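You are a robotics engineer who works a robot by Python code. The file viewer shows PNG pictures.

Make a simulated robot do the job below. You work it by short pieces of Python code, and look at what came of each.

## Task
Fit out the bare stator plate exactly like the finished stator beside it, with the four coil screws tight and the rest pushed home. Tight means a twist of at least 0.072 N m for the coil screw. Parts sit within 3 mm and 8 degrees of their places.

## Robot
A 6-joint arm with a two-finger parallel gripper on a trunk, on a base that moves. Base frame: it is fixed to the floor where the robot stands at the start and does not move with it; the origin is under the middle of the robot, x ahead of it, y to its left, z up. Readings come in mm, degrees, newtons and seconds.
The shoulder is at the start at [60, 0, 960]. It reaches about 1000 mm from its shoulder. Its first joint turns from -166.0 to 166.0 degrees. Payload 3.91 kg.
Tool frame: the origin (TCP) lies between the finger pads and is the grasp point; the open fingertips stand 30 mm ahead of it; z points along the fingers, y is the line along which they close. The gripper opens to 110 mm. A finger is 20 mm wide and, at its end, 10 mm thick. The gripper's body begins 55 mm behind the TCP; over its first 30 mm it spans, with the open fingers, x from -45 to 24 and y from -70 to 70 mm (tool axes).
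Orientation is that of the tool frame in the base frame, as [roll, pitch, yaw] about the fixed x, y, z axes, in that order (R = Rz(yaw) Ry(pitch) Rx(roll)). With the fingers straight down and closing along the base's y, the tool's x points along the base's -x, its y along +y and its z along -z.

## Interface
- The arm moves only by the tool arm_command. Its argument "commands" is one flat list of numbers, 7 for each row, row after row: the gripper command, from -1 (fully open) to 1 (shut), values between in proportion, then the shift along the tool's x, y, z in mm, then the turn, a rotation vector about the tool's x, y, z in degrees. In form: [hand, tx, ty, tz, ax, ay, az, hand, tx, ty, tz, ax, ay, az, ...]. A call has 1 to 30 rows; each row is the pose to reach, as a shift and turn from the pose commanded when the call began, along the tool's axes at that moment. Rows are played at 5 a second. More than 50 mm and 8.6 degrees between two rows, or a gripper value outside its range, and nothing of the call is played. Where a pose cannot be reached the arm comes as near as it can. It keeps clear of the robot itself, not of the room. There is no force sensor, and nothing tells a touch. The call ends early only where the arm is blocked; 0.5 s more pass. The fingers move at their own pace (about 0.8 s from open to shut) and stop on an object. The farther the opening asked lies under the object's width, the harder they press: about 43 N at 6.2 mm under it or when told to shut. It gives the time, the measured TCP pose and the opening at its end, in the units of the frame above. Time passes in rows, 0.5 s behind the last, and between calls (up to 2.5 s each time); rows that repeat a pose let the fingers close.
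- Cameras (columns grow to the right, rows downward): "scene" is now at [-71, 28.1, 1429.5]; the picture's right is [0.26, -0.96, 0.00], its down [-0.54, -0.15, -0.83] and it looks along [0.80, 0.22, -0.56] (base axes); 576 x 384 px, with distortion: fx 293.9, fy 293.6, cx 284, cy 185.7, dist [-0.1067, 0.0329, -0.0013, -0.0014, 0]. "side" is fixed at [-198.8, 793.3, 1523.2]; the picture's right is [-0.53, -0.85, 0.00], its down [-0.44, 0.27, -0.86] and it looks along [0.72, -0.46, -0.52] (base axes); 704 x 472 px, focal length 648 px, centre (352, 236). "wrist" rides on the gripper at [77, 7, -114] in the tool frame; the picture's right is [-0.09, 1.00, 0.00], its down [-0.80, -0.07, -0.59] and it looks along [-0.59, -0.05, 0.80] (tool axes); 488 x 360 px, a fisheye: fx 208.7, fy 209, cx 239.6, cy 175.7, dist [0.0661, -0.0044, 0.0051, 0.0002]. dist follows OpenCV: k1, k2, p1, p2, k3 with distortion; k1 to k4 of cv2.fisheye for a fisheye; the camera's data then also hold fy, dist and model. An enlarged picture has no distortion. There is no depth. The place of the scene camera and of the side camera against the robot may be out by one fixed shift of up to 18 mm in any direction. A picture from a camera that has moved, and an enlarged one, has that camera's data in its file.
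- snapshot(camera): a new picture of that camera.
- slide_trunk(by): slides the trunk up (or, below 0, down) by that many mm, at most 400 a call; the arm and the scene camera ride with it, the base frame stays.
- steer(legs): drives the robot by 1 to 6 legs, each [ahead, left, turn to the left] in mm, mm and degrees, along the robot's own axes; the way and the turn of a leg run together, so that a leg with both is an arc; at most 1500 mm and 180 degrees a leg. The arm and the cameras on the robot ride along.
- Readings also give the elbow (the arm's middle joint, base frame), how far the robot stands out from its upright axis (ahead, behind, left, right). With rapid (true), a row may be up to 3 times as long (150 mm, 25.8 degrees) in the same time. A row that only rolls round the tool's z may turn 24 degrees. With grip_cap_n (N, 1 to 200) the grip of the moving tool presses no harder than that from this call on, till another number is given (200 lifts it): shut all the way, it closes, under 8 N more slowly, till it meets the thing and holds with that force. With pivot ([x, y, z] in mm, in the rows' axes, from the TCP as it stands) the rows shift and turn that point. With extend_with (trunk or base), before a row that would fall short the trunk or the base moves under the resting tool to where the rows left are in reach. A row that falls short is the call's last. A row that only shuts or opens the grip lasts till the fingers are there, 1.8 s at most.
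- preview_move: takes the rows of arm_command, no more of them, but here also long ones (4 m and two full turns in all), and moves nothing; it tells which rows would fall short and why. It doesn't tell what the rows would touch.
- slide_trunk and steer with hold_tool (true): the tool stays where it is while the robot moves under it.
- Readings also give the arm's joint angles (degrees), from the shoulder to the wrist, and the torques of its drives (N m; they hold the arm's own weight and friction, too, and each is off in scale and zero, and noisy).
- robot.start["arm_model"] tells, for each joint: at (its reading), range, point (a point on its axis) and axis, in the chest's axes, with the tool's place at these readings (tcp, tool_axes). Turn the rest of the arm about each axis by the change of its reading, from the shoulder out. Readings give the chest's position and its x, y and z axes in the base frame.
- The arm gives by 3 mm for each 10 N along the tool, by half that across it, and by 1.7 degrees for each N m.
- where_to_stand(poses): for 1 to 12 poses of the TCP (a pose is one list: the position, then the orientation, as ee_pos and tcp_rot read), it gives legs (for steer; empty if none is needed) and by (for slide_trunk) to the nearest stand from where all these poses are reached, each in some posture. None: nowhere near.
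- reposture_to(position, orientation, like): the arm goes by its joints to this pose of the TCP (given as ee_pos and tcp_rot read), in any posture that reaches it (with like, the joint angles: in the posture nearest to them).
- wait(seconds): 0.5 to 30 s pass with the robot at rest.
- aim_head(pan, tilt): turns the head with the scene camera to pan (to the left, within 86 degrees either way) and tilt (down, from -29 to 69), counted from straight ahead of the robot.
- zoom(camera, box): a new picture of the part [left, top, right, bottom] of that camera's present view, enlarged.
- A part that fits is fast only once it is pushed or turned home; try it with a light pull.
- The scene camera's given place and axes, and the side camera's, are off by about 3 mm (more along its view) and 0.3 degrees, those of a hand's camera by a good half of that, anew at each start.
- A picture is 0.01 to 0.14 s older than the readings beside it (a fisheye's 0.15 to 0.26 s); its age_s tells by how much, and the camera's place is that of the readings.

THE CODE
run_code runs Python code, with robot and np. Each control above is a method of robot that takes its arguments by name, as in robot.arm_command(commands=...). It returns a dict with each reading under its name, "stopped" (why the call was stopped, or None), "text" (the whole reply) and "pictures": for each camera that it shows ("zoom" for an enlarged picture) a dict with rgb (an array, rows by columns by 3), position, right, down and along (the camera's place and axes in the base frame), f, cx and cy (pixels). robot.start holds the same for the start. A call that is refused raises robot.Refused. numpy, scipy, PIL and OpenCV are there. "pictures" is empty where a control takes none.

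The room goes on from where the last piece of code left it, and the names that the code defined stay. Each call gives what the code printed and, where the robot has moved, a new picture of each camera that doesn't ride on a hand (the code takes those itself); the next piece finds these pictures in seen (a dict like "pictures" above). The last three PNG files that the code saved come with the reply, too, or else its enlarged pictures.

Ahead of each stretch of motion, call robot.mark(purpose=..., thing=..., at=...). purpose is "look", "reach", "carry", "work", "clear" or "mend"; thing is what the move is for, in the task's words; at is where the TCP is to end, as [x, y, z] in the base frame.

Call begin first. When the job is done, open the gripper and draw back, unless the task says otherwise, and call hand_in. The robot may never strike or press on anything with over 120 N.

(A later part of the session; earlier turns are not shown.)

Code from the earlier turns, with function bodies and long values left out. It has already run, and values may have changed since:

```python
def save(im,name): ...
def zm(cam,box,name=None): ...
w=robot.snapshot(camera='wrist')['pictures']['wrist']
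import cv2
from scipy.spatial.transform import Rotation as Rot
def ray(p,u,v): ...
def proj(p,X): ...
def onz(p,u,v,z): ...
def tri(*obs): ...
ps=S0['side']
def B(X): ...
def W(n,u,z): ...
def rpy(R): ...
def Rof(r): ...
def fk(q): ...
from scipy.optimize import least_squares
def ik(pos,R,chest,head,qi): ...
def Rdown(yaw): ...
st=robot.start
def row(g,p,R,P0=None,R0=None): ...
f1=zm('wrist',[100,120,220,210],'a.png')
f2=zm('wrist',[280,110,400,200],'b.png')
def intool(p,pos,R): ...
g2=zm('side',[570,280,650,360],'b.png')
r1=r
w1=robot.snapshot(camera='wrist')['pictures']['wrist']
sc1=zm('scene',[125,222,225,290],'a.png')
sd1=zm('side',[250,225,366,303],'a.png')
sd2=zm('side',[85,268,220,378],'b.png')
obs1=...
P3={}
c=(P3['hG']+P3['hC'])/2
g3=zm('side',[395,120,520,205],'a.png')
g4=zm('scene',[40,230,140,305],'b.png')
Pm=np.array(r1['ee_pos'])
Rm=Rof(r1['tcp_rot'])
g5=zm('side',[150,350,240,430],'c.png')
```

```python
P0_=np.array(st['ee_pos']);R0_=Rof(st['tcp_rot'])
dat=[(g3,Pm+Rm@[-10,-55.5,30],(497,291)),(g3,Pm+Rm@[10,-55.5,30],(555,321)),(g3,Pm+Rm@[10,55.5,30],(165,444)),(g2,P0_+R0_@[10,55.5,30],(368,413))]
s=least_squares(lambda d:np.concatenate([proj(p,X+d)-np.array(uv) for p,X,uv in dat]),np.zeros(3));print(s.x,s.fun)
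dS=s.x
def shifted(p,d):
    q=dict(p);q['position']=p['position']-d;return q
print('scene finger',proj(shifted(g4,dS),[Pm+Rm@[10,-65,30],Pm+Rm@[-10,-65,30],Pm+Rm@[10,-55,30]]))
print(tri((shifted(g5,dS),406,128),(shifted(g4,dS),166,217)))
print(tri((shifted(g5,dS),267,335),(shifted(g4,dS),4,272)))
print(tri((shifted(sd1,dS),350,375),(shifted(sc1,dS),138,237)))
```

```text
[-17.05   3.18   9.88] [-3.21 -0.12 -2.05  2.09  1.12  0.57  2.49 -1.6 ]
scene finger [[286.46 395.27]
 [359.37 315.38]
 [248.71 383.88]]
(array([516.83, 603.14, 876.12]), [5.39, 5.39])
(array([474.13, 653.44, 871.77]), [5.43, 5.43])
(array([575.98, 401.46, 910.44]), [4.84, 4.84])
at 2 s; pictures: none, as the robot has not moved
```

```python
from scipy.spatial.transform import Slerp
CMD=dict(p=np.array([361.4,298.3,1180.9]),R=Rdown(0.0),g=-1.0)
LOG=[]
def gw(w): return float(np.clip(1-w/54.85,-1,1))
def send(rows_,**kw):
    """rows_: list of (g,p,R) absolute"""
    cmds=[]
    for g,p,R in rows_: cmds+=row(g,p,R)
    r=robot.arm_command(commands=cmds,**kw)
    g,p,R=rows_[-1];CMD.update(p=np.array(p,float),R=np.array(R),g=g)
    e=np.array(r['ee_pos'])-CMD['p'];er=np.degrees(Rot.from_matrix(Rof(r['tcp_rot'])@CMD['R'].T).as_rotvec())
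    LOG.append(dict(p=CMD['p'].copy(),R=CMD['R'].copy(),r={k:v for k,v in r.items() if k!='pictures'},e=e,er=er))
    print('t',r['clock'],'cmd',CMD['p'],'err',e,'rot',er,'w',r['gripper_width'],'q',r['joint angles'],'STOP '+str(r['stopped']) if r['stopped'] else '')
    if r['stopped']: print(r['text'])
    return r
def plan(wps,v=42.,wv=8.0,blend=30.,ease=True,start=None):
    """wps: list of (p,R,g) (None keeps). smooth rows through them with rounded corners"""
    cur=start or CMD
    Ps=[np.array(cur['p'])];Rs=[cur['R']];Gs=[cur['g']]
    for p,R,g in wps:
        Ps.append(Ps[-1] if p is None else np.array(p,float));Rs.append(Rs[-1] if R is None else R);Gs.append(Gs[-1] if g is None else g)
    Ps=np.array(Ps);RR=Rot.from_matrix(np.array(Rs))
    L=[max(np.linalg.norm(Ps[i+1]-Ps[i])/v,np.degrees((RR[i].inv()*RR[i+1]).magnitude())/wv,1e-3) for i in range(len(wps))]
    S=np.r_[0,np.cumsum(L)];sl=Slerp(S,RR)
    def pos(s):
        p=np.array([np.interp(s,S,Ps[:,k]) for k in range(3)])
        for i in range(1,len(S)-1):
            d0=np.linalg.norm(Ps[i]-Ps[i-1]);d1=np.linalg.norm(Ps[i+1]-Ps[i])
            if d0<1e-6 or d1<1e-6 or blend<=0: continue
            b0=min(blend/d0,.5)*L[i-1];b1=min(blend/d1,.5)*L[i]
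            if S[i]-b0<s<S[i]+b1:
                t=(s-S[i]+b0)/(b0+b1)
                A=Ps[i]+(Ps[i-1]-Ps[i])*b0/L[i-1];C=Ps[i]+(Ps[i+1]-Ps[i])*b1/L[i]
                p=(1-t)**2*A+2*t*(1-t)*Ps[i]+t*t*C
        return p
    T=S[-1];n=int(np.ceil(T+(1.2 if ease else 0)-1e-6))
    while True:
        wts=np.ones(n)
        if ease and n>=3: wts[0]=.5;wts[-1]=.3
        if ease and n>=5: wts[-2]=.75
        if ease and n==2: wts[-1]=.6
        ss=np.cumsum(wts)/wts.sum()*T;ss[-1]=T
        out=[(float(np.interp(s,S,Gs)),pos(s),sl(min(s,T)).as_matrix()) for s in ss]
        pp=[Ps[0]]+[o[1] for o in out];rr=Rot.from_matrix([Rs[0]]+[o[2] for o in out])
        if max(np.linalg.norm(np.diff(pp,axis=0),axis=1))<49.5 and max(np.degrees((rr[:-1].inv()*rr[1:]).magnitude()))<8.55: break
        n+=1
    return out
def go(wps,v=42.,wv=8.0,blend=30.,ease=True,**kw):
    rows_=plan(wps,v,wv,blend,ease)
    k=int(np.ceil(len(rows_)/30));m=int(np.ceil(len(rows_)/k))
    for i in range(0,len(rows_),m):
        r=send(rows_[i:i+m],**kw)
        if r['stopped']: break
    return r
def snap(name=None):
    w=robot.snapshot(camera='wrist')['pictures']['wrist']
    LOG[-1]['w']={k:v for k,v in w.items() if k!='rgb'}
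    if name: save(cv2.resize(w['rgb'],None,fx=2,fy=2,interpolation=cv2.INTER_CUBIC),name)
    return w
tgt=[505,598,1010]
robot.mark(purpose='reach',thing='black pickup block',at=tgt)
r=go([(tgt,Rdown(25),gw(50))])
w2=snap('a.png');print(intool(w2,CMD['p'],CMD['R']))
```

```text
t 6.0 cmd [ 505.  598. 1010.] err [ 3.2 -1.4  1.1] rot [-0.04  0.09 -0.1 ] w 49.9 q [-82.5, 47.4, 0.0, 45.8, 0.1, 86.7, 57.5] 
(array([  76.49,    4.44, -116.2 ]), array([[-0.09, -0.8 , -0.59],
       [ 1.  , -0.07, -0.06],
       [ 0.  , -0.59,  0.8 ]]))
at 6 s; pictures: scene, side, a.png
```

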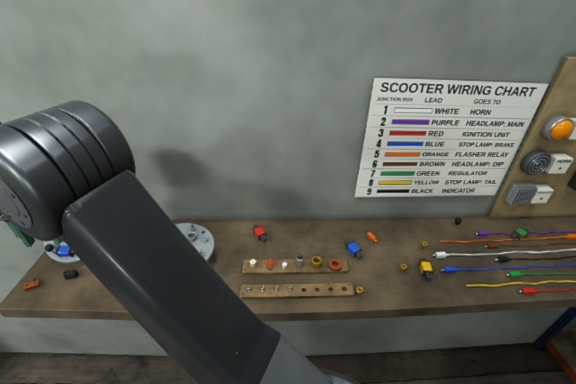

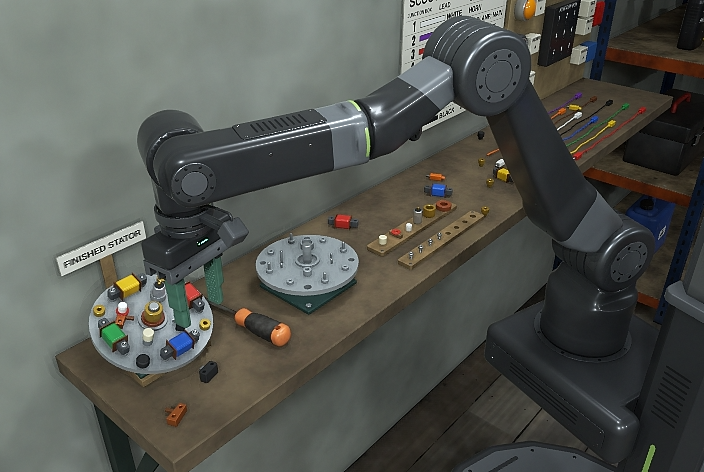

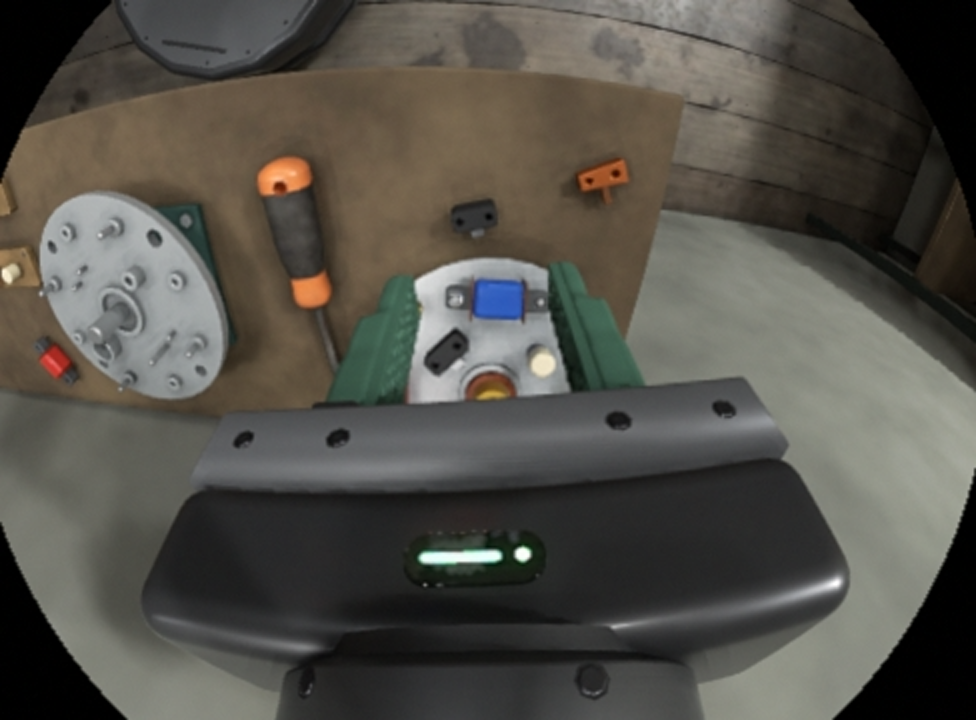

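```python
A1=zm('wrist',[207,78,267,138],'a.png')
A2=zm('wrist',[185,100,305,220],'b.png')
A3=zm('wrist',[10,85,130,205],'c.png')
A4=zm('wrist',[272,58,332,118])
A5=zm('wrist',[105,70,225,190])
SR1=zm('scene',[330,210,450,300]);SR2=zm('scene',[440,160,576,270]);SR3=zm('scene',[235,245,331,309])
SL=zm('scene',[10,235,106,299])
```

```text
at 6 s; pictures: a.png, b.png, c.png
```

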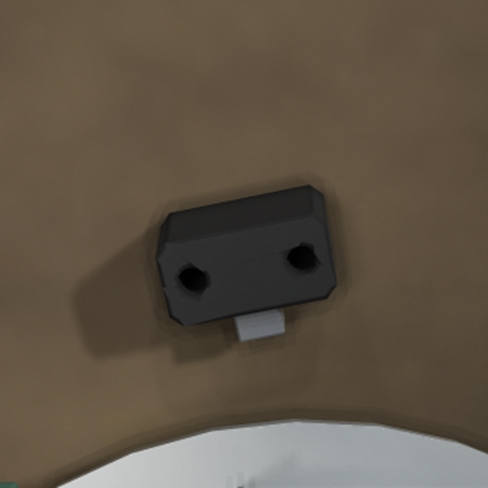

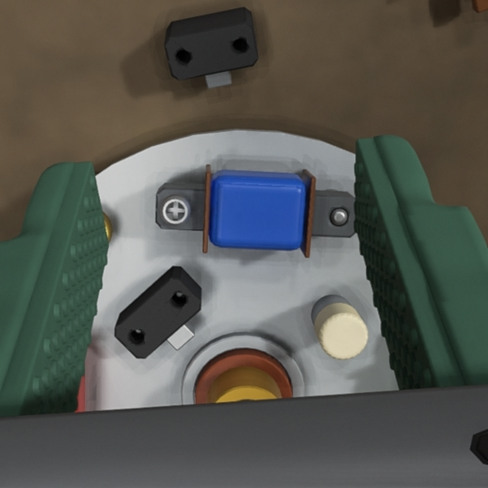

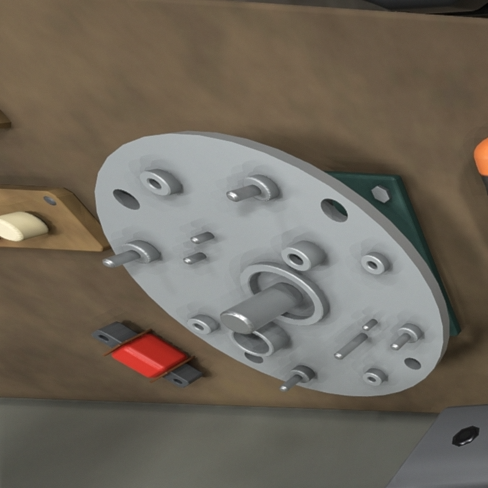

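```python
save(SR1['rgb'],'a.png');save(SR2['rgb'],'b.png');save(np.hstack([A4['rgb'],A5['rgb']]),'c.png')
```

```text
at 6 s; pictures: a.png, b.png, c.png
```

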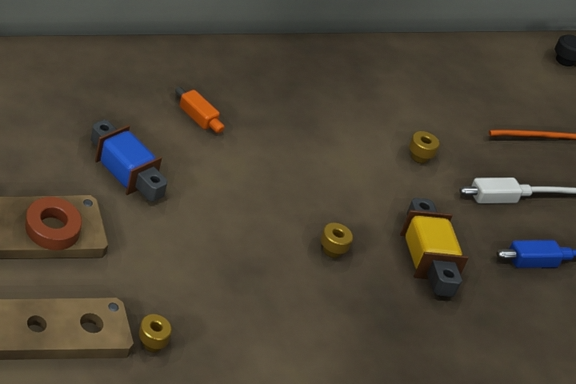

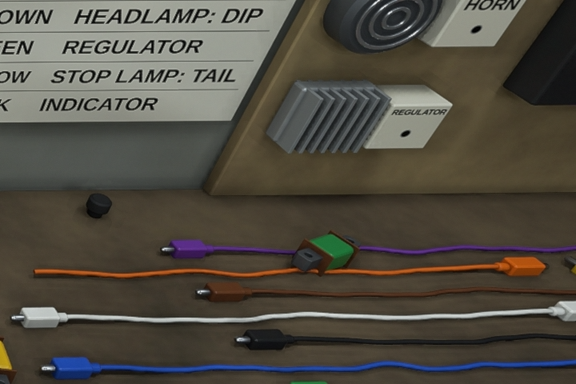

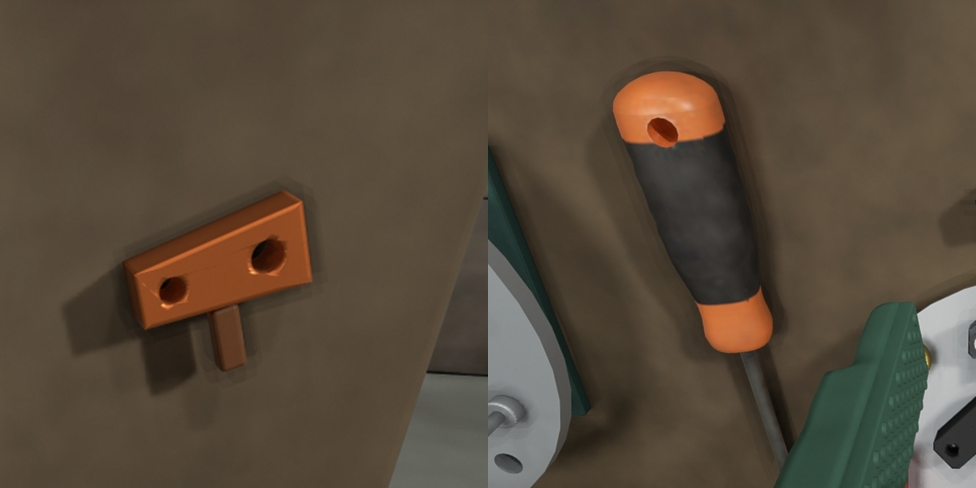

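```python
F3=zm('wrist',[180,125,240,185]);F4=zm('wrist',[255,120,315,180])
def big(p,k=2): return cv2.resize(p['rgb'],None,fx=k,fy=k,interpolation=cv2.INTER_CUBIC)
def enh(im,g=0.6): return (255*(im/255.)**g).astype(np.uint8)
save(enh(big(F3)),'a.png');save(enh(big(F4)),'b.png')
save(enh(np.hstack([cv2.resize(f1['rgb'][140:270,240:370],None,fx=4,fy=4,interpolation=cv2.INTER_CUBIC),cv2.resize(f2['rgb'][150:280,70:200],None,fx=4,fy=4,interpolation=cv2.INTER_CUBIC)])),'c.png')
print(F3['f'],F3['cx'],F3['cy'],F4['f'],F4['cx'],F4['cy'])
```

```text
1634.2 485.0 412.5 1582.3 -116.9 450.0
at 6 s; pictures: a.png, b.png, c.png
```

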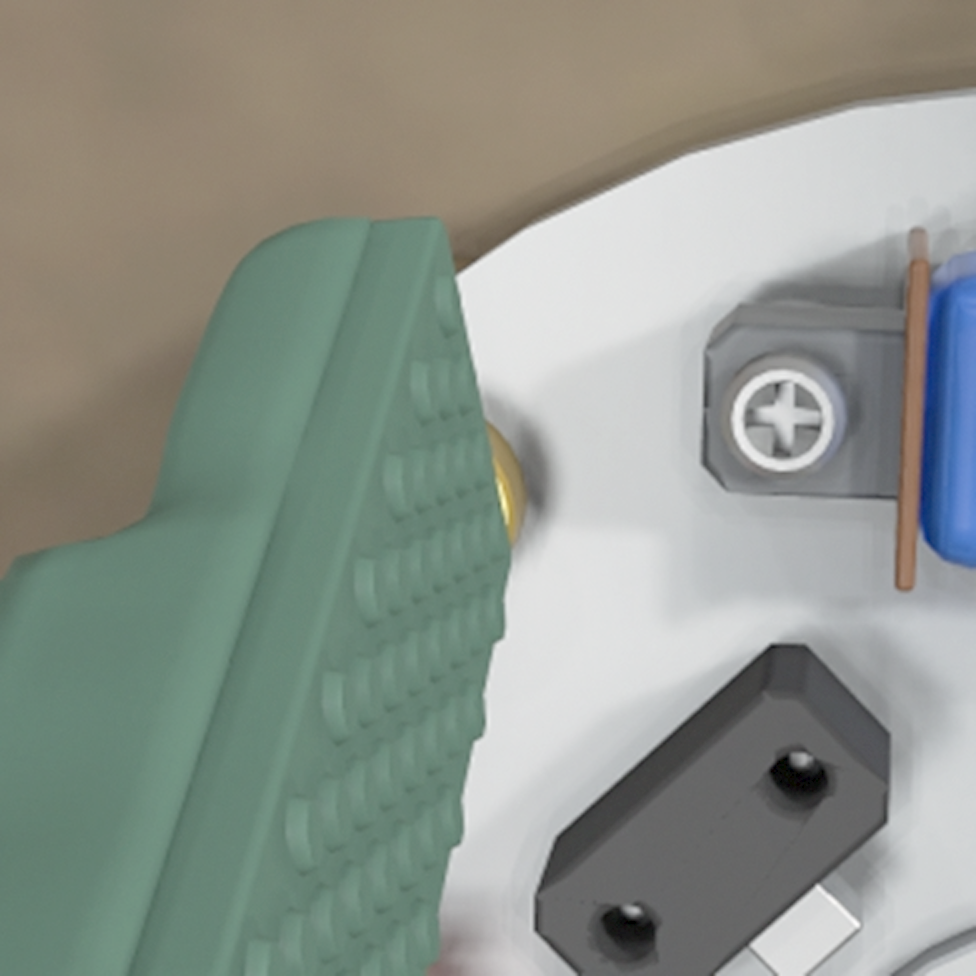

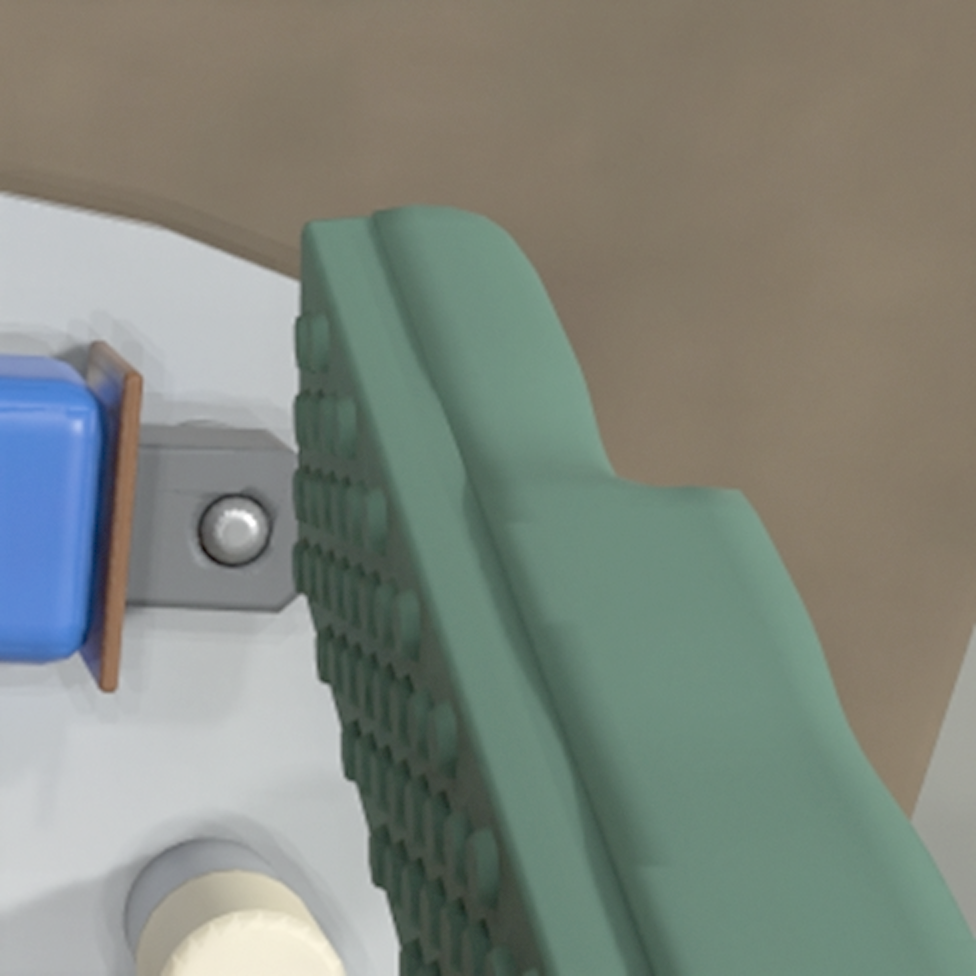

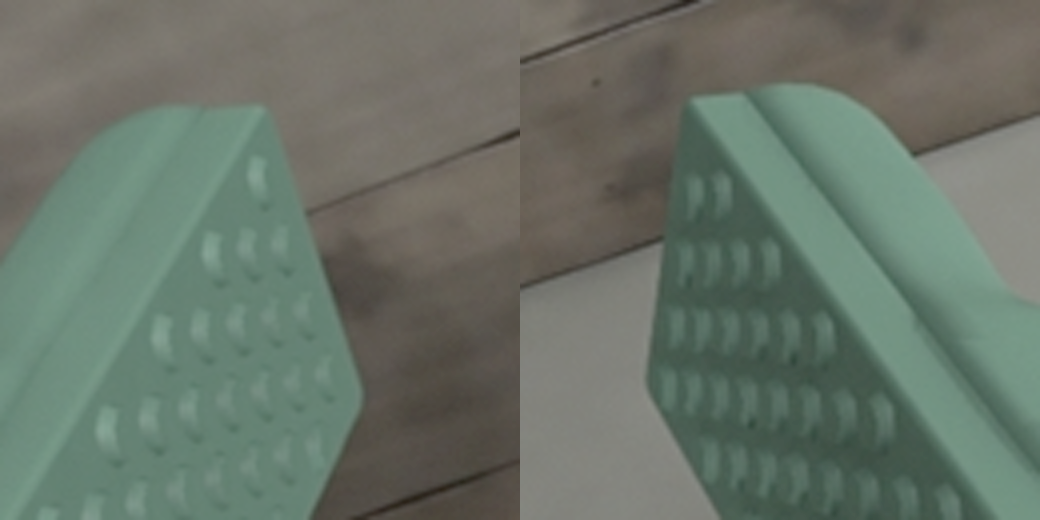

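```python
Rtc_list=[intool(w,P0_,R0_)[1],intool(w1,Pm,Rm)[1],intool(w2,np.array(r['ee_pos']),Rof(r['tcp_rot']))[1]]
Rtc0=Rot.from_matrix(np.array(Rtc_list)).mean().as_matrix()
print([intool(w2,np.array(r['ee_pos']),Rof(r['tcp_rot']))[0]])
def setpose(p,pos,Rc):
    q=dict(p);q['position']=np.array(pos,float);q['right']=Rc[:,0];q['down']=Rc[:,1];q['along']=Rc[:,2];return q
def camR(p):
    M=np.stack([p['right'],p['down'],p['along']],1);return Rot.from_matrix(M).as_matrix()
fd=[(F3,1,-1,49.9,(220.5,108)),(F3,-1,-1,49.9,(255.5,277.5)),(F4,1,1,49.9,(152,110.5)),(F4,-1,1,49.9,(149.5,296)),
    (f1,1,-1,109.7,(306.5,166.3)),(f1,-1,-1,109.7,(331,239.3)),(f2,1,1,109.7,(112,174.3)),(f2,-1,1,109.7,(101.5,247.5))]
def res(x,wr):
    Rc=Rot.from_rotvec(np.radians(x[5:8])).as_matrix()@Rtc0
    return np.r_[np.concatenate([proj(setpose(p,x[:3],Rc),[sx*x[4],sy*(wd/2+x[3]),30])-np.array(uv) for p,sx,sy,wd,uv in fd]),x[5:8]*wr]
for wr in (100,3,0.3):
    s=least_squares(res,[78,6,-114,0,10,0,0,0],args=(wr,));print(s.x,s.fun[:16])
```

```text
[array([  79.01,    6.93, -114.96])]
[  76.83    5.65 -112.59    0.77    9.94    0.     -0.     -0.  ] [ 0.05 -1.09  0.64  6.03 -0.05  1.26 -0.04 -7.38 -0.48 -1.35 -0.32  1.12 -0.37  1.04 -0.19  1.86]
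[  76.86    6.86 -112.47    0.78    9.94    0.47   -0.02   -0.  ] [-0.18 -1.99  0.41  5.02 -0.12  2.22 -0.11 -6.29 -0.16 -2.25 -0.06  0.12  0.09  1.85  0.2   2.78]
[  76.75    8.35 -112.38    0.78    9.94    0.94    0.      0.21] [-0.73 -1.97  0.54  4.74 -0.67  2.3   0.1  -6.03  0.22 -2.3   0.51 -0.17  0.45  1.85  0.82  2.98]
at 6 s; pictures: none, as the robot has not moved
```

```python
fd=[d for i,d in enumerate(fd) if i not in (1,3)]
s=least_squares(res,[78,6,-114,0,10,0,0,0],args=(3,));print(s.x,s.fun[:12])
s=least_squares(res,[78,6,-114,0,10,0,0,0],args=(100,));print(s.x,s.fun[:12])
HE=dict(t=s.x[:3].copy(),R=Rtc0.copy())
g6=zm('side',[150,265,250,340],'a.png')
save(big(A3),'b.png');save(big(SL),'c.png')
```

```text
[  76.79    5.87 -112.79    0.83    9.76   -0.02   -0.02    0.21] [ 0.07 -0.14  0.1   0.26 -0.08 -0.49 -0.12  0.4  -0.42  0.17  0.24 -0.34]
[  76.76    5.64 -112.83    0.83    9.76   -0.     -0.      0.  ] [ 0.16 -1.07  0.34  1.19 -0.21 -1.35 -0.53 -0.29 -0.42  1.01 -0.05  0.46]
at 6 s; pictures: a.png, b.png, c.png
```

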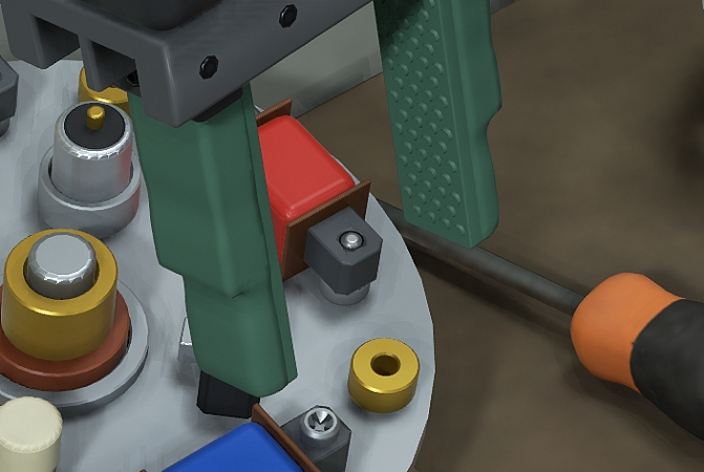

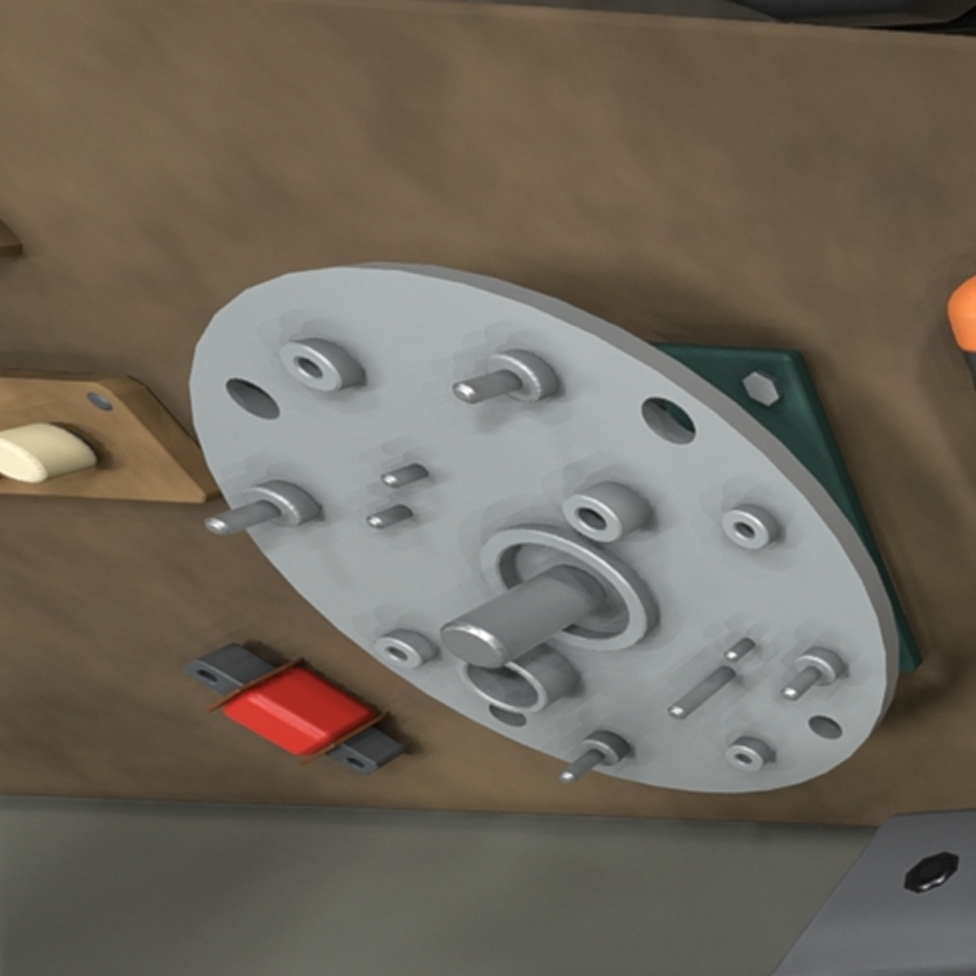

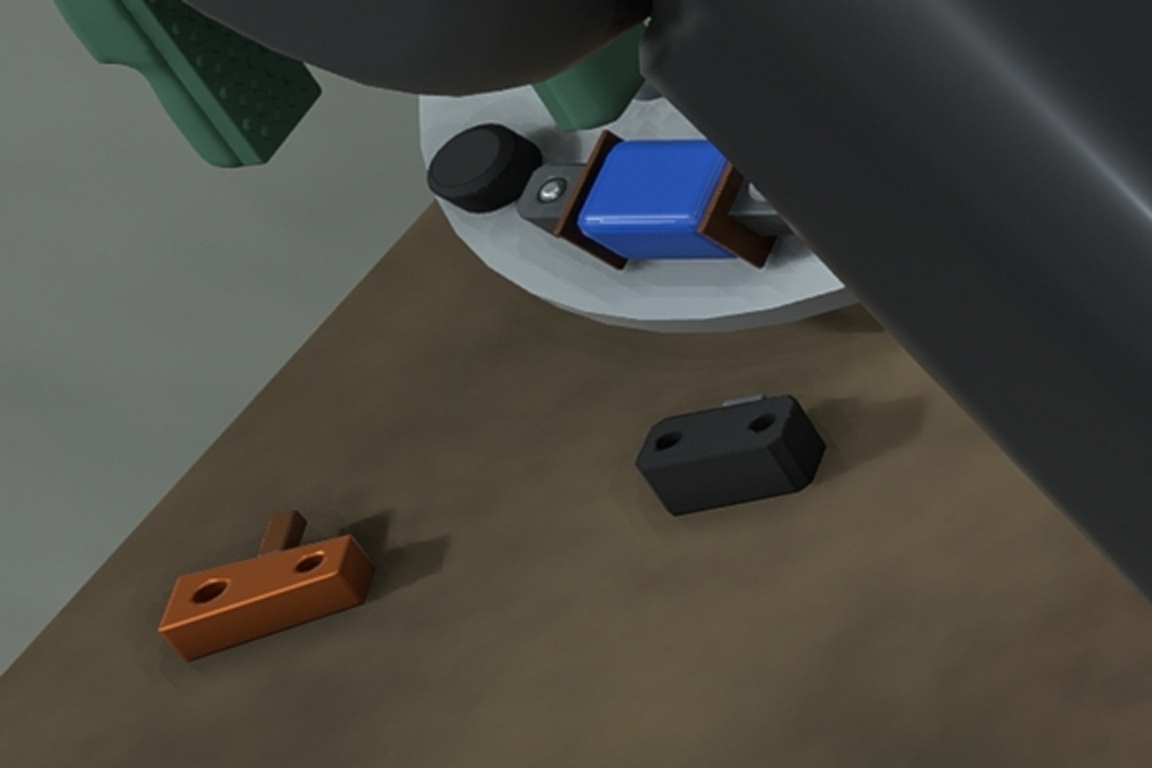

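```python
h=lambda u,v:(u/2,v/2)
OBS=[] # (group,pic,name,uv)
for k,(a,b) in obs1.items(): OBS+= [('side',sd1,k,a),('scene1',sc1,k,b)]
for k,a in dict(hL=(79,229),sY=(126,156),pY=(248,52),a1=(190,157)).items(): OBS.append(('side',sd1,k,a))
for k,a in dict(hG=(668,420),hF=(252,398),hL=(825,727),sG=(745,528),sB=(308,367),sR=(398,653),sY=(745,757),pG=(791,692),pB=(464,390),pR=(215,523),pY=(567,776),felt=(592,517),k1=(390,478),k2=(375,520),a2=(734,656),a1=(677,712),shaft=(472,645),ring=(566,589)).items(): OBS.append(('T2',A3,k,h(*a)))
OBS+=[('side',g5,'pk1',(406,128)),('side',g5,'pk2',(453,82)),('T2',A1,'pk1',(303,259)),('T2',A1,'pk2',(193,279)),('scene2',SL,'pk1',h(668,441)),('scene2',SL,'pk2',h(762,423)),
 ('side',g5,'br1',(227,388)),('side',g5,'br2',(267,335)),('T2',A4,'br1',(268,255)),('T2',A4,'br2',(174,291)),('scene2',SL,'br1',h(209,591)),('scene2',SL,'br2',h(310,563)),
 ('side',sd2,'fscr',(534,273)),('T2',F3,'fscr',h(783,420)),('side',sd2,'fpin',(409,354)),('T2',F4,'fpin',h(237,531)),('scene2',SL,'fpin',h(550,188)),
 ('side',g5,'brb',(243,453)),('scene2',SL,'brb',h(189,660)),('side',g5,'brt',(239,422)),('scene2',SL,'brt',h(160,630)),('T2',A4,'brt',(303,203)),('T2',A4,'brb',(285,191))]
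FING=[('side',g3,'T1',(-1,-1,109.7),(497,291)),('side',g3,'T1',(1,-1,109.7),(555,321)),('side',g3,'T1',(1,1,109.7),(165,444)),('side',g2,'T0',(1,1,109.7),(368,413)),
 ('side',g6,'T2',(-1,-1,49.9),(405,223)),('side',g6,'T2',(1,-1,49.9),(471,249)),('side',g6,'T2',(1,1,49.9),(297,376)),('scene2',SL,'T2',(1,1,49.9),h(266,163)),('scene2',SL,'T2',(-1,1,49.9),h(322,91))]
r2=r
G0=dict(side=(ps['position'],camR(ps),12,.4),scene1=(sc1['position'],camR(sc1),12,.4),scene2=(SL['position'],camR(SL),12,.4))
OFFW=np.array([78.9,6.2,-114.5])
def toolfromcam(wp):
    R=camR(wp)@Rtc0.T;return wp['position']-R@OFFW,R
for nm,rr,wp in [('T0',st,w),('T1',r1,w1),('T2',r2,w2)]:
    p_,R_=toolfromcam(wp);print(nm,p_-rr['ee_pos'])
    G0[nm]=((p_+rr['ee_pos'])/2,Rot.from_matrix([R_,Rof(rr['tcp_rot'])]).mean().as_matrix(),.7,.08)
def BA(OBS,FING,G0):
    gs=list(G0);names=sorted({o[2] for o in OBS})
    def poses(x):
        return {g:(G0[g][0]+x[6*i:6*i+3],Rot.from_rotvec(np.radians(x[6*i+3:6*i+6])).as_matrix()@G0[g][1]) for i,g in enumerate(gs)}
    def pic(g,p,T):
        t,R=T[g]
        return setpose(p,t+R@HE['t'],R@HE['R']) if g[0]=='T' else setpose(p,t,R)
    T=poses(np.zeros(6*len(gs)))
    X0=np.array([tri(*[(pic(g,p,T),*uv) for g,p,k,uv in OBS if k==n])[0] for n in names])
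    def f(x):
        T=poses(x);X=x[6*len(gs):].reshape(-1,3);o=[]
        for g,p,k,uv in OBS: o.append(proj(pic(g,p,T),X[names.index(k)])-uv)
        for g,p,tn,(sx,sy,wd),uv in FING: o.append((proj(pic(g,p,T),T[tn][0]+T[tn][1]@[sx*9.8,sy*(wd/2+.8),30])-uv)/1.5)
        for i,g in enumerate(gs): o+= [x[6*i:6*i+3]/G0[g][2],x[6*i+3:6*i+6]/G0[g][3]]
        o+=[(T['scene1'][0]-T['scene2'][0])/1.0,np.degrees(Rot.from_matrix(T['scene1'][1]@T['scene2'][1].T).as_rotvec())/.08]
        return np.concatenate(o)
    s=least_squares(f,np.r_[np.zeros(6*len(gs)),X0.ravel()],loss='soft_l1',f_scale=1.5)
    for i,g in enumerate(gs): print(g,s.x[6*i:6*i+6])
    for j,o in enumerate(OBS):
        if np.abs(s.fun[2*j:2*j+2]).max()>2: print('  res',o[0],o[2],s.fun[2*j:2*j+2])
    print('fing',s.fun[2*len(OBS):2*len(OBS)+2*len(FING)]*1.5)
    return poses(s.x),dict(zip(names,s.x[6*len(gs):].reshape(-1,3)))
TT,XX=BA(OBS,FING,G0)
c=(XX['hG']+XX['hF']*1+XX['hL']+XX['hC'])/4;dv=XX['hC']-XX['hG'];dv2=XX['hL']-XX['hF']
yaw=np.degrees((np.arctan2(dv[1],dv[0])+np.arctan2(dv2[1],dv2[0])-np.pi/2)/2);print(c,yaw)
Rz=lambda a:Rot.from_euler('z',a,degrees=True).as_matrix()
for k,X in XX.items(): print(k,X,Rz(-yaw)@(X-c))
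```

```text
T0 [-0.61 -0.17  0.39]
T1 [ 0.53 -0.31 -0.99]
T2 [-0.28  0.5   0.52]
side [15.4  -1.23 -9.61 -0.11 -0.07  0.02]
scene1 [ 11.22  -3.64 -11.56  -0.17   0.11   0.28]
scene2 [ 10.17  -6.13 -11.79  -0.1    0.08   0.25]
T0 [-0.08  0.18 -0.26 -0.   -0.    0.  ]
T1 [ 0.09 -0.2   1.44 -0.03 -0.   -0.02]
T2 [-0.11  0.06 -0.57  0.1  -0.01 -0.  ]
  res scene1 cup [-0.09 -2.78]
  res side brt [-2.47 -0.62]
fing [-0.9   0.28 -1.08  1.65  2.16 -0.73  0.07 -0.2  -1.27 -2.43 -0.37  1.3   0.86  0.85  1.16 -0.01  2.24 -0.69]
[637.05 365.89 910.15] -28.986327690464183
a1 [658.42 403.24 931.67] [ 0.6  43.02 21.52]
a2 [641.98 412.22 918.41] [-18.14  42.92   8.25]
br1 [457.26 665.91 871.02] [-302.66  175.31  -39.13]
br2 [468.28 653.06 870.82] [-286.79  169.41  -39.33]
brb [447.86 667.16 859.87] [-311.49  171.84  -50.29]
brt [447.8  667.28 869.94] [-311.59  171.92  -40.21]
cup [674.26 345.52 922.67] [42.42  0.21 12.51]
felt [600.98 385.29 921.29] [-40.96  -0.51  11.14]
fpin [536.95 643.96 914.32] [-222.32  194.73    4.17]
fscr [549.74 596.42 918.11] [-188.09  159.34    7.96]
hC [702.17 330.49 911.18] [74.12  0.59  1.03]
hF [600.87 300.13 910.42] [  0.22 -75.06   0.27]
hG [570.2  402.   910.68] [-75.98  -0.82   0.52]
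hL [674.97 430.96 908.33] [ 1.64 75.29 -1.82]
k1 [609.18 334.24 918.37] [ -9.05 -41.2    8.21]
k2 [625.08 325.82 918.53] [  8.94 -40.86   8.38]
pB [568.17 371.33 928.77] [-62.89 -28.63  18.61]
pG [641.46 434.68 928.79] [-29.48  62.31  18.63]
pR [631.25 297.65 928.78] [ 27.99 -62.51  18.62]
pY [705.23 360.97 928.59] [62.02 28.73 18.44]
pk1 [510.49 603.02 875.67] [-225.62  146.09  -34.48]
pk2 [519.61 587.37 875.77] [-210.06  136.82  -34.38]
ring [636.19 366.14 914.37] [-0.87 -0.2   4.22]
sB [582.19 324.29 916.18] [-27.82 -62.98   6.02]
sG [594.8  420.56 915.8 ] [-63.45  27.34   5.65]
sR [678.13 312.14 916.12] [ 61.98 -27.11   5.97]
sY [691.69 407.79 915.67] [27.49 63.13  5.52]
shaft [636.87 366.01 943.59] [-0.22  0.01 33.44]
at 6 s; pictures: none, as the robot has not moved
```

```python
SIDE=TT['side'];SCN=TT['scene2'];SCN_given=(SL['position'].copy(),camR(SL))
def sp(p): return setpose(p,*SIDE)
def cp(p): return setpose(p,*SCN)
def wp_(p,T): return setpose(p,T[0]+T[1]@HE['t'],T[1]@HE['R'])
a_,b_=62.6,28.0
MP=dict(pY=(a_,b_,18.5),pG=(-b_,a_,18.5),pB=(-a_,-b_,18.5),pR=(b_,-a_,18.5),sY=(b_,a_),sG=(-a_,b_),sB=(-b_,-a_),sR=(a_,-b_),shaft=(0,0,33.4))
T2=TT['T2']
fo=[(sp(sd2),'pY',(306,38)),(sp(sd2),'pG',(142,232)),(sp(sd2),'pB',(409,354)),(sp(sd2),'pR',(556,151)),(sp(sd2),'shaft',(357,161)),(wp_(F4,T2),'pB',h(237,531)),(cp(SL),'pB',h(550,188)),
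(sp(sd2),'sY',(181,92)),(sp(sd2),'sG',(231,326)),(sp(sd2),'sB',(534,273)),(sp(sd2),'sR',(470,53)),(wp_(F3,T2),'sB',h(783,420))]
def ff(x):
    R=Rot.from_rotvec(x[3:6]).as_matrix()
    return np.concatenate([proj(p,x[:3]+R@(list(MP[k])+[x[6]])[:3])-uv for p,k,uv in fo])
s=least_squares(ff,[610,640,920,0,0,-.5,22]);print(s.x,s.fun)
FIN=(s.x[:3],Rot.from_rotvec(s.x[3:6]).as_matrix());print(FIN[1],np.degrees(np.arccos(FIN[1][2,2])))
def fin_h(p,xy,uv):
    s=least_squares(lambda z:proj(p,FIN[0]+FIN[1]@[xy[0],xy[1],z[0]])-uv,[10.]);return s.x,s.fun
for k,xy,uv in [('bushL',(0,75),(123,176)),('bushC',(75,0),(392,39)),('bushF',(0,-75),(578,236)),('grom',(-75,0),(311,391)),('felt',(-41,0),(334,277)),('cap',(0,43),(224,159)),('washer',(0,43),(223,183)),('cond',(43,0),(380,73)),('condtip',(43,0),(381,62)),('sleeve',(0,0),(357,173)),('seal',(0,0),(355,207)),('pk',(9,-41),(483,188)),('pk',(-9,-41),(475,230)),('br',(-18,43),(212,226)),('ear',(a_,b_),(306,39))]:
    print(k,fin_h(sp(sd2),xy,uv))
# rim clearance from the fingers at the pickup
cpk=(XX['pk1']+XX['pk2'])/2;d=XX['pk1']-XX['pk2'];ypk=np.degrees(np.arctan2(d[1],d[0]))-90;print(cpk,ypk)
for a in range(200,250,7):
    X=FIN[0]+FIN[1]@[90*np.cos(np.radians(a)),90*np.sin(np.radians(a)),0];print(a,Rz(-ypk)@(X-cpk),proj(wp_(A2,T2),X))
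```

```text
[607.63 639.47 918.76   0.18  -0.3   -0.49  22.5 ] [ 0.15 -0.05  0.16 -0.34  0.76 -0.34 -0.87 -1.19  0.96  0.98 -0.69 -0.27  0.05  0.58  0.17  0.28 -0.94 -0.79  0.27  0.15 -0.11  0.4   1.09  0.28]
[[ 0.84  0.43 -0.32]
 [-0.49  0.87 -0.1 ]
 [ 0.24  0.24  0.94]] 19.80500674754619
bushL (array([9.47]), array([ 0.27, -0.  ]))
bushC (array([9.75]), array([0.72, 0.06]))
bushF (array([8.44]), array([0.14, 0.02]))
grom (array([9.66]), array([0.91, 0.06]))
felt (array([24.8]), array([-0.18, -0.01]))
cap (array([25.63]), array([-0.37, -0.01]))
washer (array([12.62]), array([0.02, 0.  ]))
cond (array([28.74]), array([-0.13, -0.01]))
condtip (array([34.65]), array([-0.21, -0.02]))
sleeve (array([27.43]), array([0.1 , 0.01]))
seal (array([8.71]), array([-0.55, -0.04]))
pk (array([16.5]), array([0.39, 0.05]))
pk (array([16.48]), array([0.43, 0.06]))
br (array([12.55]), array([-0.71, -0.01]))
ear (array([17.93]), array([0.09, 0.  ]))
[515.05 595.2  875.72] 30.210230922592146
200 [36.55 46.56 15.34] [377.6  153.84]
207 [30.48 37.5  13.99] [346.75 139.24]
214 [25.47 27.76 13.07] [313.86 128.57]
221 [21.62 17.48 12.6 ] [279.54 122.08]
228 [18.96  6.82 12.59] [244.45 119.94]
235 [17.55 -4.07 13.03] [209.27 122.21]
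242 [ 17.4  -15.02  13.91] [174.69 128.86]
249 [ 18.51 -25.88  15.23] [141.37 139.72]
at 6 s; pictures: none, as the robot has not moved
```

```python
print(T2[0],rpy(T2[1]),np.degrees(Rot.from_matrix(T2[1]@CMD['R'].T).as_rotvec()))
CMD['p']=T2[0].copy()
BZ=860.0
tgt=np.array([cpk[0],cpk[1],BZ+6.5+30])
robot.mark(purpose='reach',thing='black pickup block',at=list(tgt))
r=go([(tgt+[0,0,40],Rdown(ypk),gw(40)),(tgt,None,None)],v=35)
w3=snap('a.png');print(toolfromcam(w3)[0]-CMD['p'])
B1=zm('wrist',[195,110,285,200],'b.png')
B2=zm('side',[170,330,260,390],'c.png')
```

```text
[ 507.95  596.91 1010.79] [ 179.95   -0.03 -155.1 ] [ 0.03  0.05 -0.1 ]
t 7.6 cmd [515.05 595.2  896.5 ] err [-1.25 -0.7   8.6 ] rot [-0.36  0.02 -0.21] w 40.0 q [-81.9, 52.0, 0.0, 54.6, 0.1, 73.6, 51.9] STOP stopped in row 5: the arm was blocked; the commanded pose is now the measured one
clock: 7.6
ee_pos: [513.8, 594.5, 905.1]
tcp_rot: [-179.7, -0.2, -150.0]
gripper_width: 40.0
joint angles: [-81.9, 52.0, 0.0, 54.6, 0.1, 73.6, 51.9]
joint torques: [-0.57, -24.41, -0.33, -7.85, -0.72, -0.12, 0.09]
elbow: [402.9, 274.2, 1262.6]
joints allow a turn about the tool's z of: [120.0, -220.0]
trunk travel left (down, up): [-375.0, 165.0]
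robot x, y, heading: [299.1, -29.9, 0.2]
stands out: [280.0, 280.0, 686.0, 280.0]
chest position: [297.4, -28.9, 959.0]
chest axes: [[1.0, -0.0014, 0.0001], [0.0014, 1.0, -0.0023], [-0.0001, 0.0023, 1.0]]
head pan, tilt: [15.3, 34.2]
stopped in row 5: the arm was blocked; the commanded pose is now the measured one
[-0.47 -1.2   9.25]
at 8 s; pictures: scene, side, a.png, b.png, c.png
```

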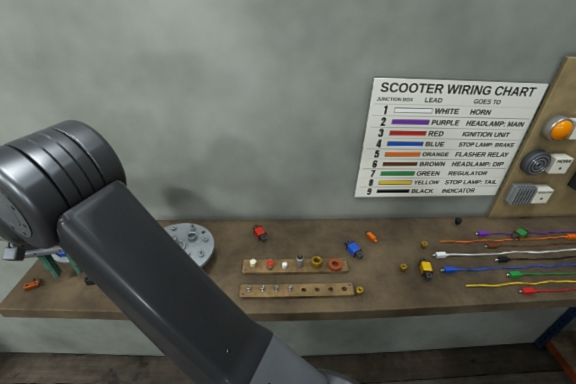

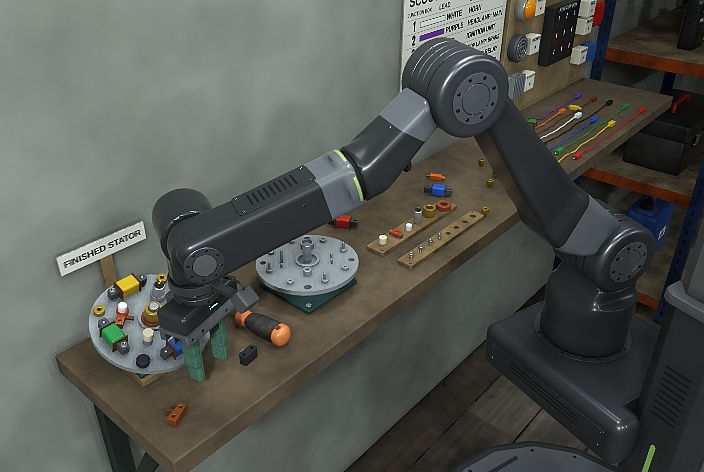

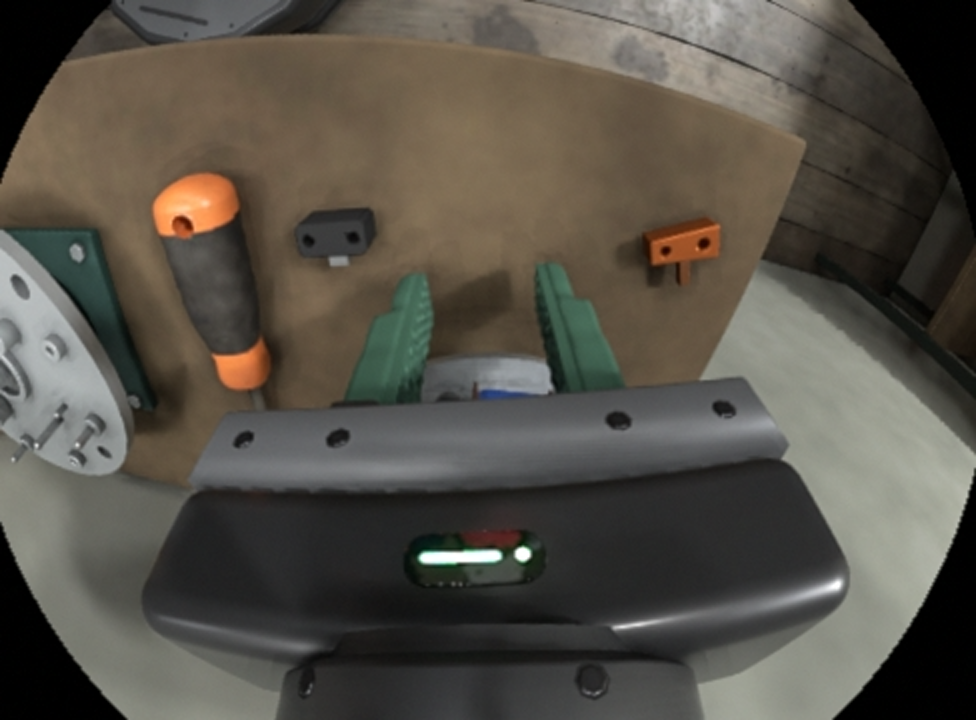

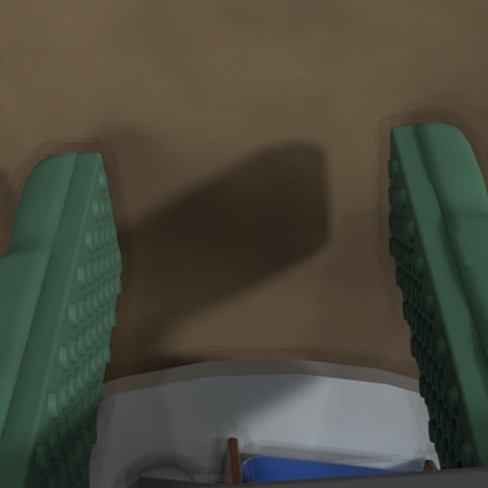

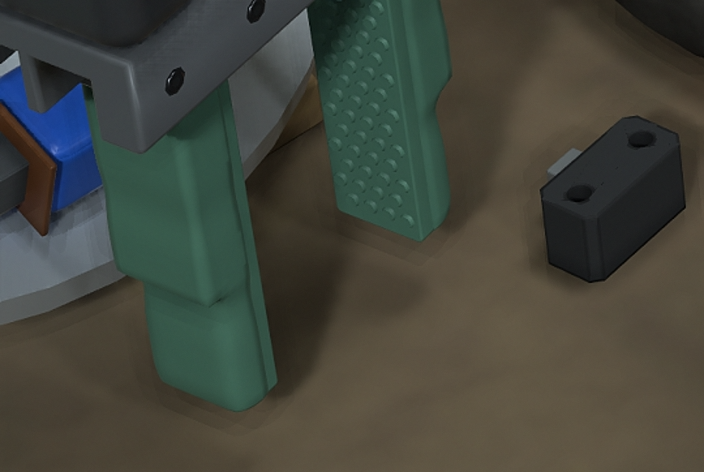

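```python
r3=r
CMD['p']=np.array(r['ee_pos'],float);CMD['R']=Rof(r['tcp_rot'])
C1=zm('wrist',[138,88,198,148],'a.png');C2=zm('wrist',[310,95,370,155])
C3=zm('side',[150,310,330,430],'b.png')
C4=zm('wrist',[0,80,150,230])
save(np.hstack([C2['rgb'],C4['rgb']]),'c.png')
p_,R_=toolfromcam(w3);T3=((p_+CMD['p'])/2,Rot.from_matrix([R_,CMD['R']]).mean().as_matrix())
print(T3[0],rpy(T3[1]))
print(proj(wp_(C2,T3),[XX['br1'],XX['br2']]))
print(proj(sp(B2),[T3[0]+T3[1]@[sx*9.8,sy*20.8,30] for sx,sy in [(-1,-1),(1,-1),(1,1)]]))
print(onz(sp(B2),578,193,875.7),onz(sp(B2),642,139,875.7))
print(proj(sp(B2),[XX['pk1'],XX['pk2']]))
```

```text
[514.19 594.25 905.42] [-179.74   -0.27 -150.03]
[[317.2  238.54]
 [168.19 274.33]]
[[335.68 213.68]
 [420.26 246.9 ]
 [276.36 387.77]]
[514.11 540.42 875.7 ] [521.75 523.86 875.7 ]
[[267.05 327.72]
 [329.86 266.71]]
at 8 s; pictures: a.png, b.png, c.png
```

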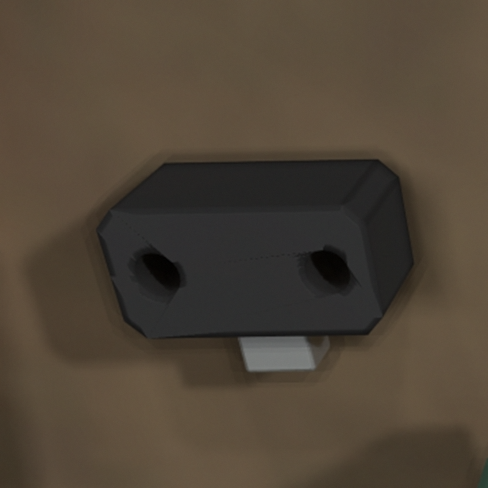

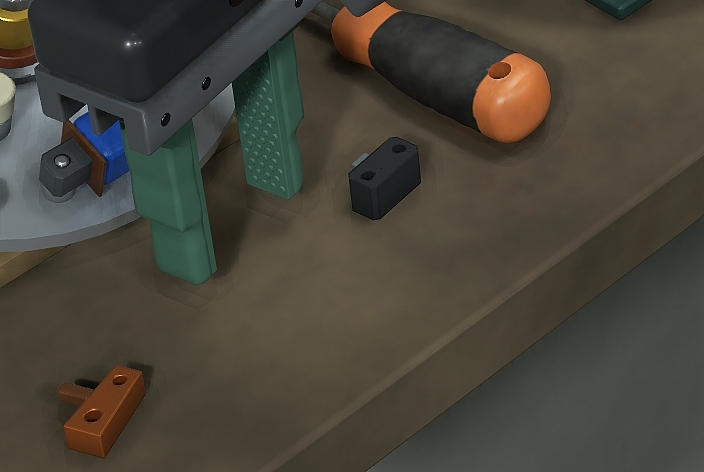

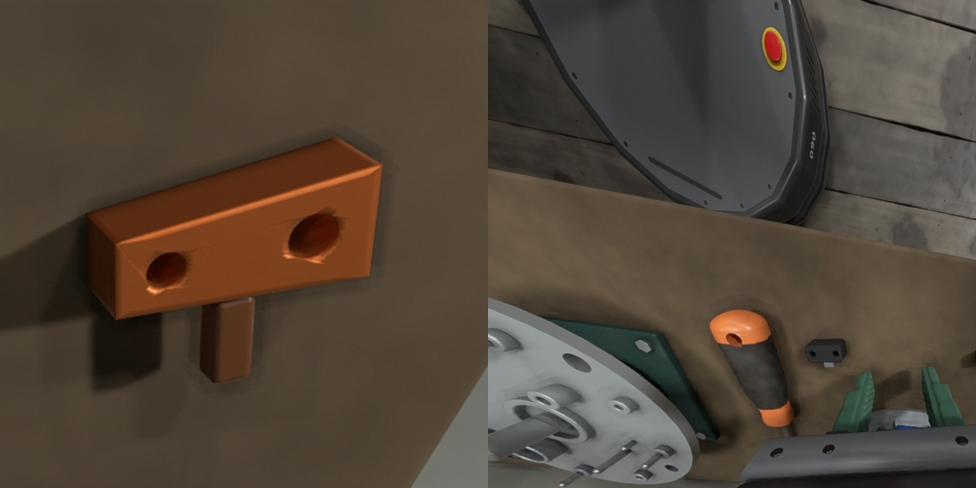

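```python
OBS+=[('T3',C2,'br1',(313,235)),('T3',C2,'br2',(167,271)),('T3',C2,'brt',(382,166)),('T3',C2,'brb',(335,137)),('T3',C1,'qk1',(330,271)),('T3',C1,'qk2',(155,275)),('side',B2,'qk1',(578,193)),('side',B2,'qk2',(642,139)),
 ('T3',C4,'hG',(575-488,362)),('T3',C4,'sG',(622-488,406))]
FING+=[('side',B2,'T3',(-1,-1,40),(338,207)),('side',B2,'T3',(1,-1,40),(421,241)),('side',B2,'T3',(1,1,40),(277,385))]
G0['T3']=(T3[0],T3[1],.7,.08)
TT,XX=BA(OBS,FING,G0);SIDE=TT['side'];SCN=TT['scene2'];T3=TT['T3'];T2=TT['T2']
print(XX['qk1'],XX['qk2'],XX['br1'],XX['br2'],XX['brb'])
cpk=(XX['qk1']+XX['qk2'])/2;d=XX['qk1']-XX['qk2'];ypk=np.degrees(np.arctan2(d[1],d[0]))-90;print(cpk,ypk)
for uv in [(110,210),(343,205),(364,226),(383,315),(368,334),(148,337),(123,318),(97,230)]: print(Rz(-ypk)@(onz(wp_(C1,T3),*uv,cpk[2])-cpk))
print('handle')
for uv in [(723,105),(725,130),(740,180),(752,230),(760,285),(613,105),(620,140),(645,205),(695,303),(668,72),(737,351),(783,452)]: X=onz(wp_(A5,T2),uv[0]-488,uv[1],878);print(X,Rz(-ypk)@(X-cpk))
```

```text
side [15.54 -2.45 -9.84 -0.07 -0.04  0.08]
scene1 [ 11.72  -3.31 -12.25  -0.17   0.13   0.3 ]
scene2 [ 10.67  -5.85 -12.46  -0.11   0.11   0.27]
T0 [-0.06  0.23 -0.3  -0.   -0.    0.  ]
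T1 [ 0.17 -0.04  0.86 -0.03 -0.   -0.01]
T2 [-0.12  0.11 -1.3   0.14  0.01  0.05]
T3 [-0.1  -0.26  0.63 -0.02 -0.02 -0.05]
  res scene1 cup [-0.09 -2.8 ]
  res side brt [-2.97 -1.07]
  res T3 sG [-2.42  0.89]
fing [-0.63  0.08 -0.83  1.54  1.67 -0.65  0.11 -0.22 -1.25 -2.24 -0.37  1.52  0.78  1.11  1.34  0.04  2.39 -0.66 -0.69  0.49  0.82 -0.16  0.51 -3.32]
[513.4  540.9  875.66] [522.18 524.02 874.62] [457.22 665.95 870.24] [468.17 653.14 870.21] [447.7  667.13 859.1 ]
[517.79 532.46 875.14] 27.482751134953332
[ -7.13 -11.77   0.  ]
[-6.61 12.28  0.  ]
[-4.37 13.96  0.  ]
[ 5.24 13.91  0.  ]
[ 7.3  11.84  0.  ]
[  6.63 -12.11   0.  ]
[  4.38 -14.13   0.  ]
[ -5.15 -13.79   0.  ]
handle
[514.99 492.   878.  ] [-21.16 -34.6    2.86]
[522.79 493.36 878.  ] [-13.61 -36.99   2.86]
[538.08 499.92 878.  ] [  2.98 -38.23   2.86]
[555.12 506.02 878.  ] [ 20.91 -40.68   2.86]
[576.41 511.5  878.  ] [ 42.33 -45.64   2.86]
[527.43 457.63 878.  ] [-25.98 -70.83   2.86]
[538.32 459.9  878.  ] [-15.27 -73.84   2.86]
[558.84 468.57 878.  ] [  6.94 -75.62   2.86]
[592.97 488.27 878.  ] [ 46.3  -73.89   2.86]
[510.93 474.35 878.  ] [-32.91 -48.38   2.86]
[609.67 506.16 878.  ] [ 69.37 -65.73   2.86]
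[657.34 531.71 878.  ] [123.45 -65.06   2.86]
at 8 s; pictures: none, as the robot has not moved
```

```python
CMD['p']=T3[0].copy();CMD['R']=T3[1].copy()
ypk=26.3;BZ=859.5
hov=np.array([cpk[0],cpk[1],875.3+30+8])
robot.mark(purpose='mend',thing='black pickup block',at=list(hov))
r=go([(CMD['p']+[0,0,22],None,None),(hov+[0,0,14],Rdown(ypk),gw(39)),(hov,None,None)],v=20,blend=12)
w4=snap();print(toolfromcam(w4)[0]-CMD['p'])
D1=zm('wrist',[205,100,285,180],'a.png')
D2=zm('side',[205,315,295,375],'b.png')
```

```text
t 9.3 cmd [517.79 532.46 913.3 ] err [ 0.21  0.04 -1.  ] rot [-0.27  0.09  0.1 ] w 40.0 q [-80.7, 44.6, 0.0, 67.6, 0.0, 68.0, 54.2] 
[ 0.44  0.98 -1.79]
at 9 s; pictures: scene, side, a.png, b.png
```

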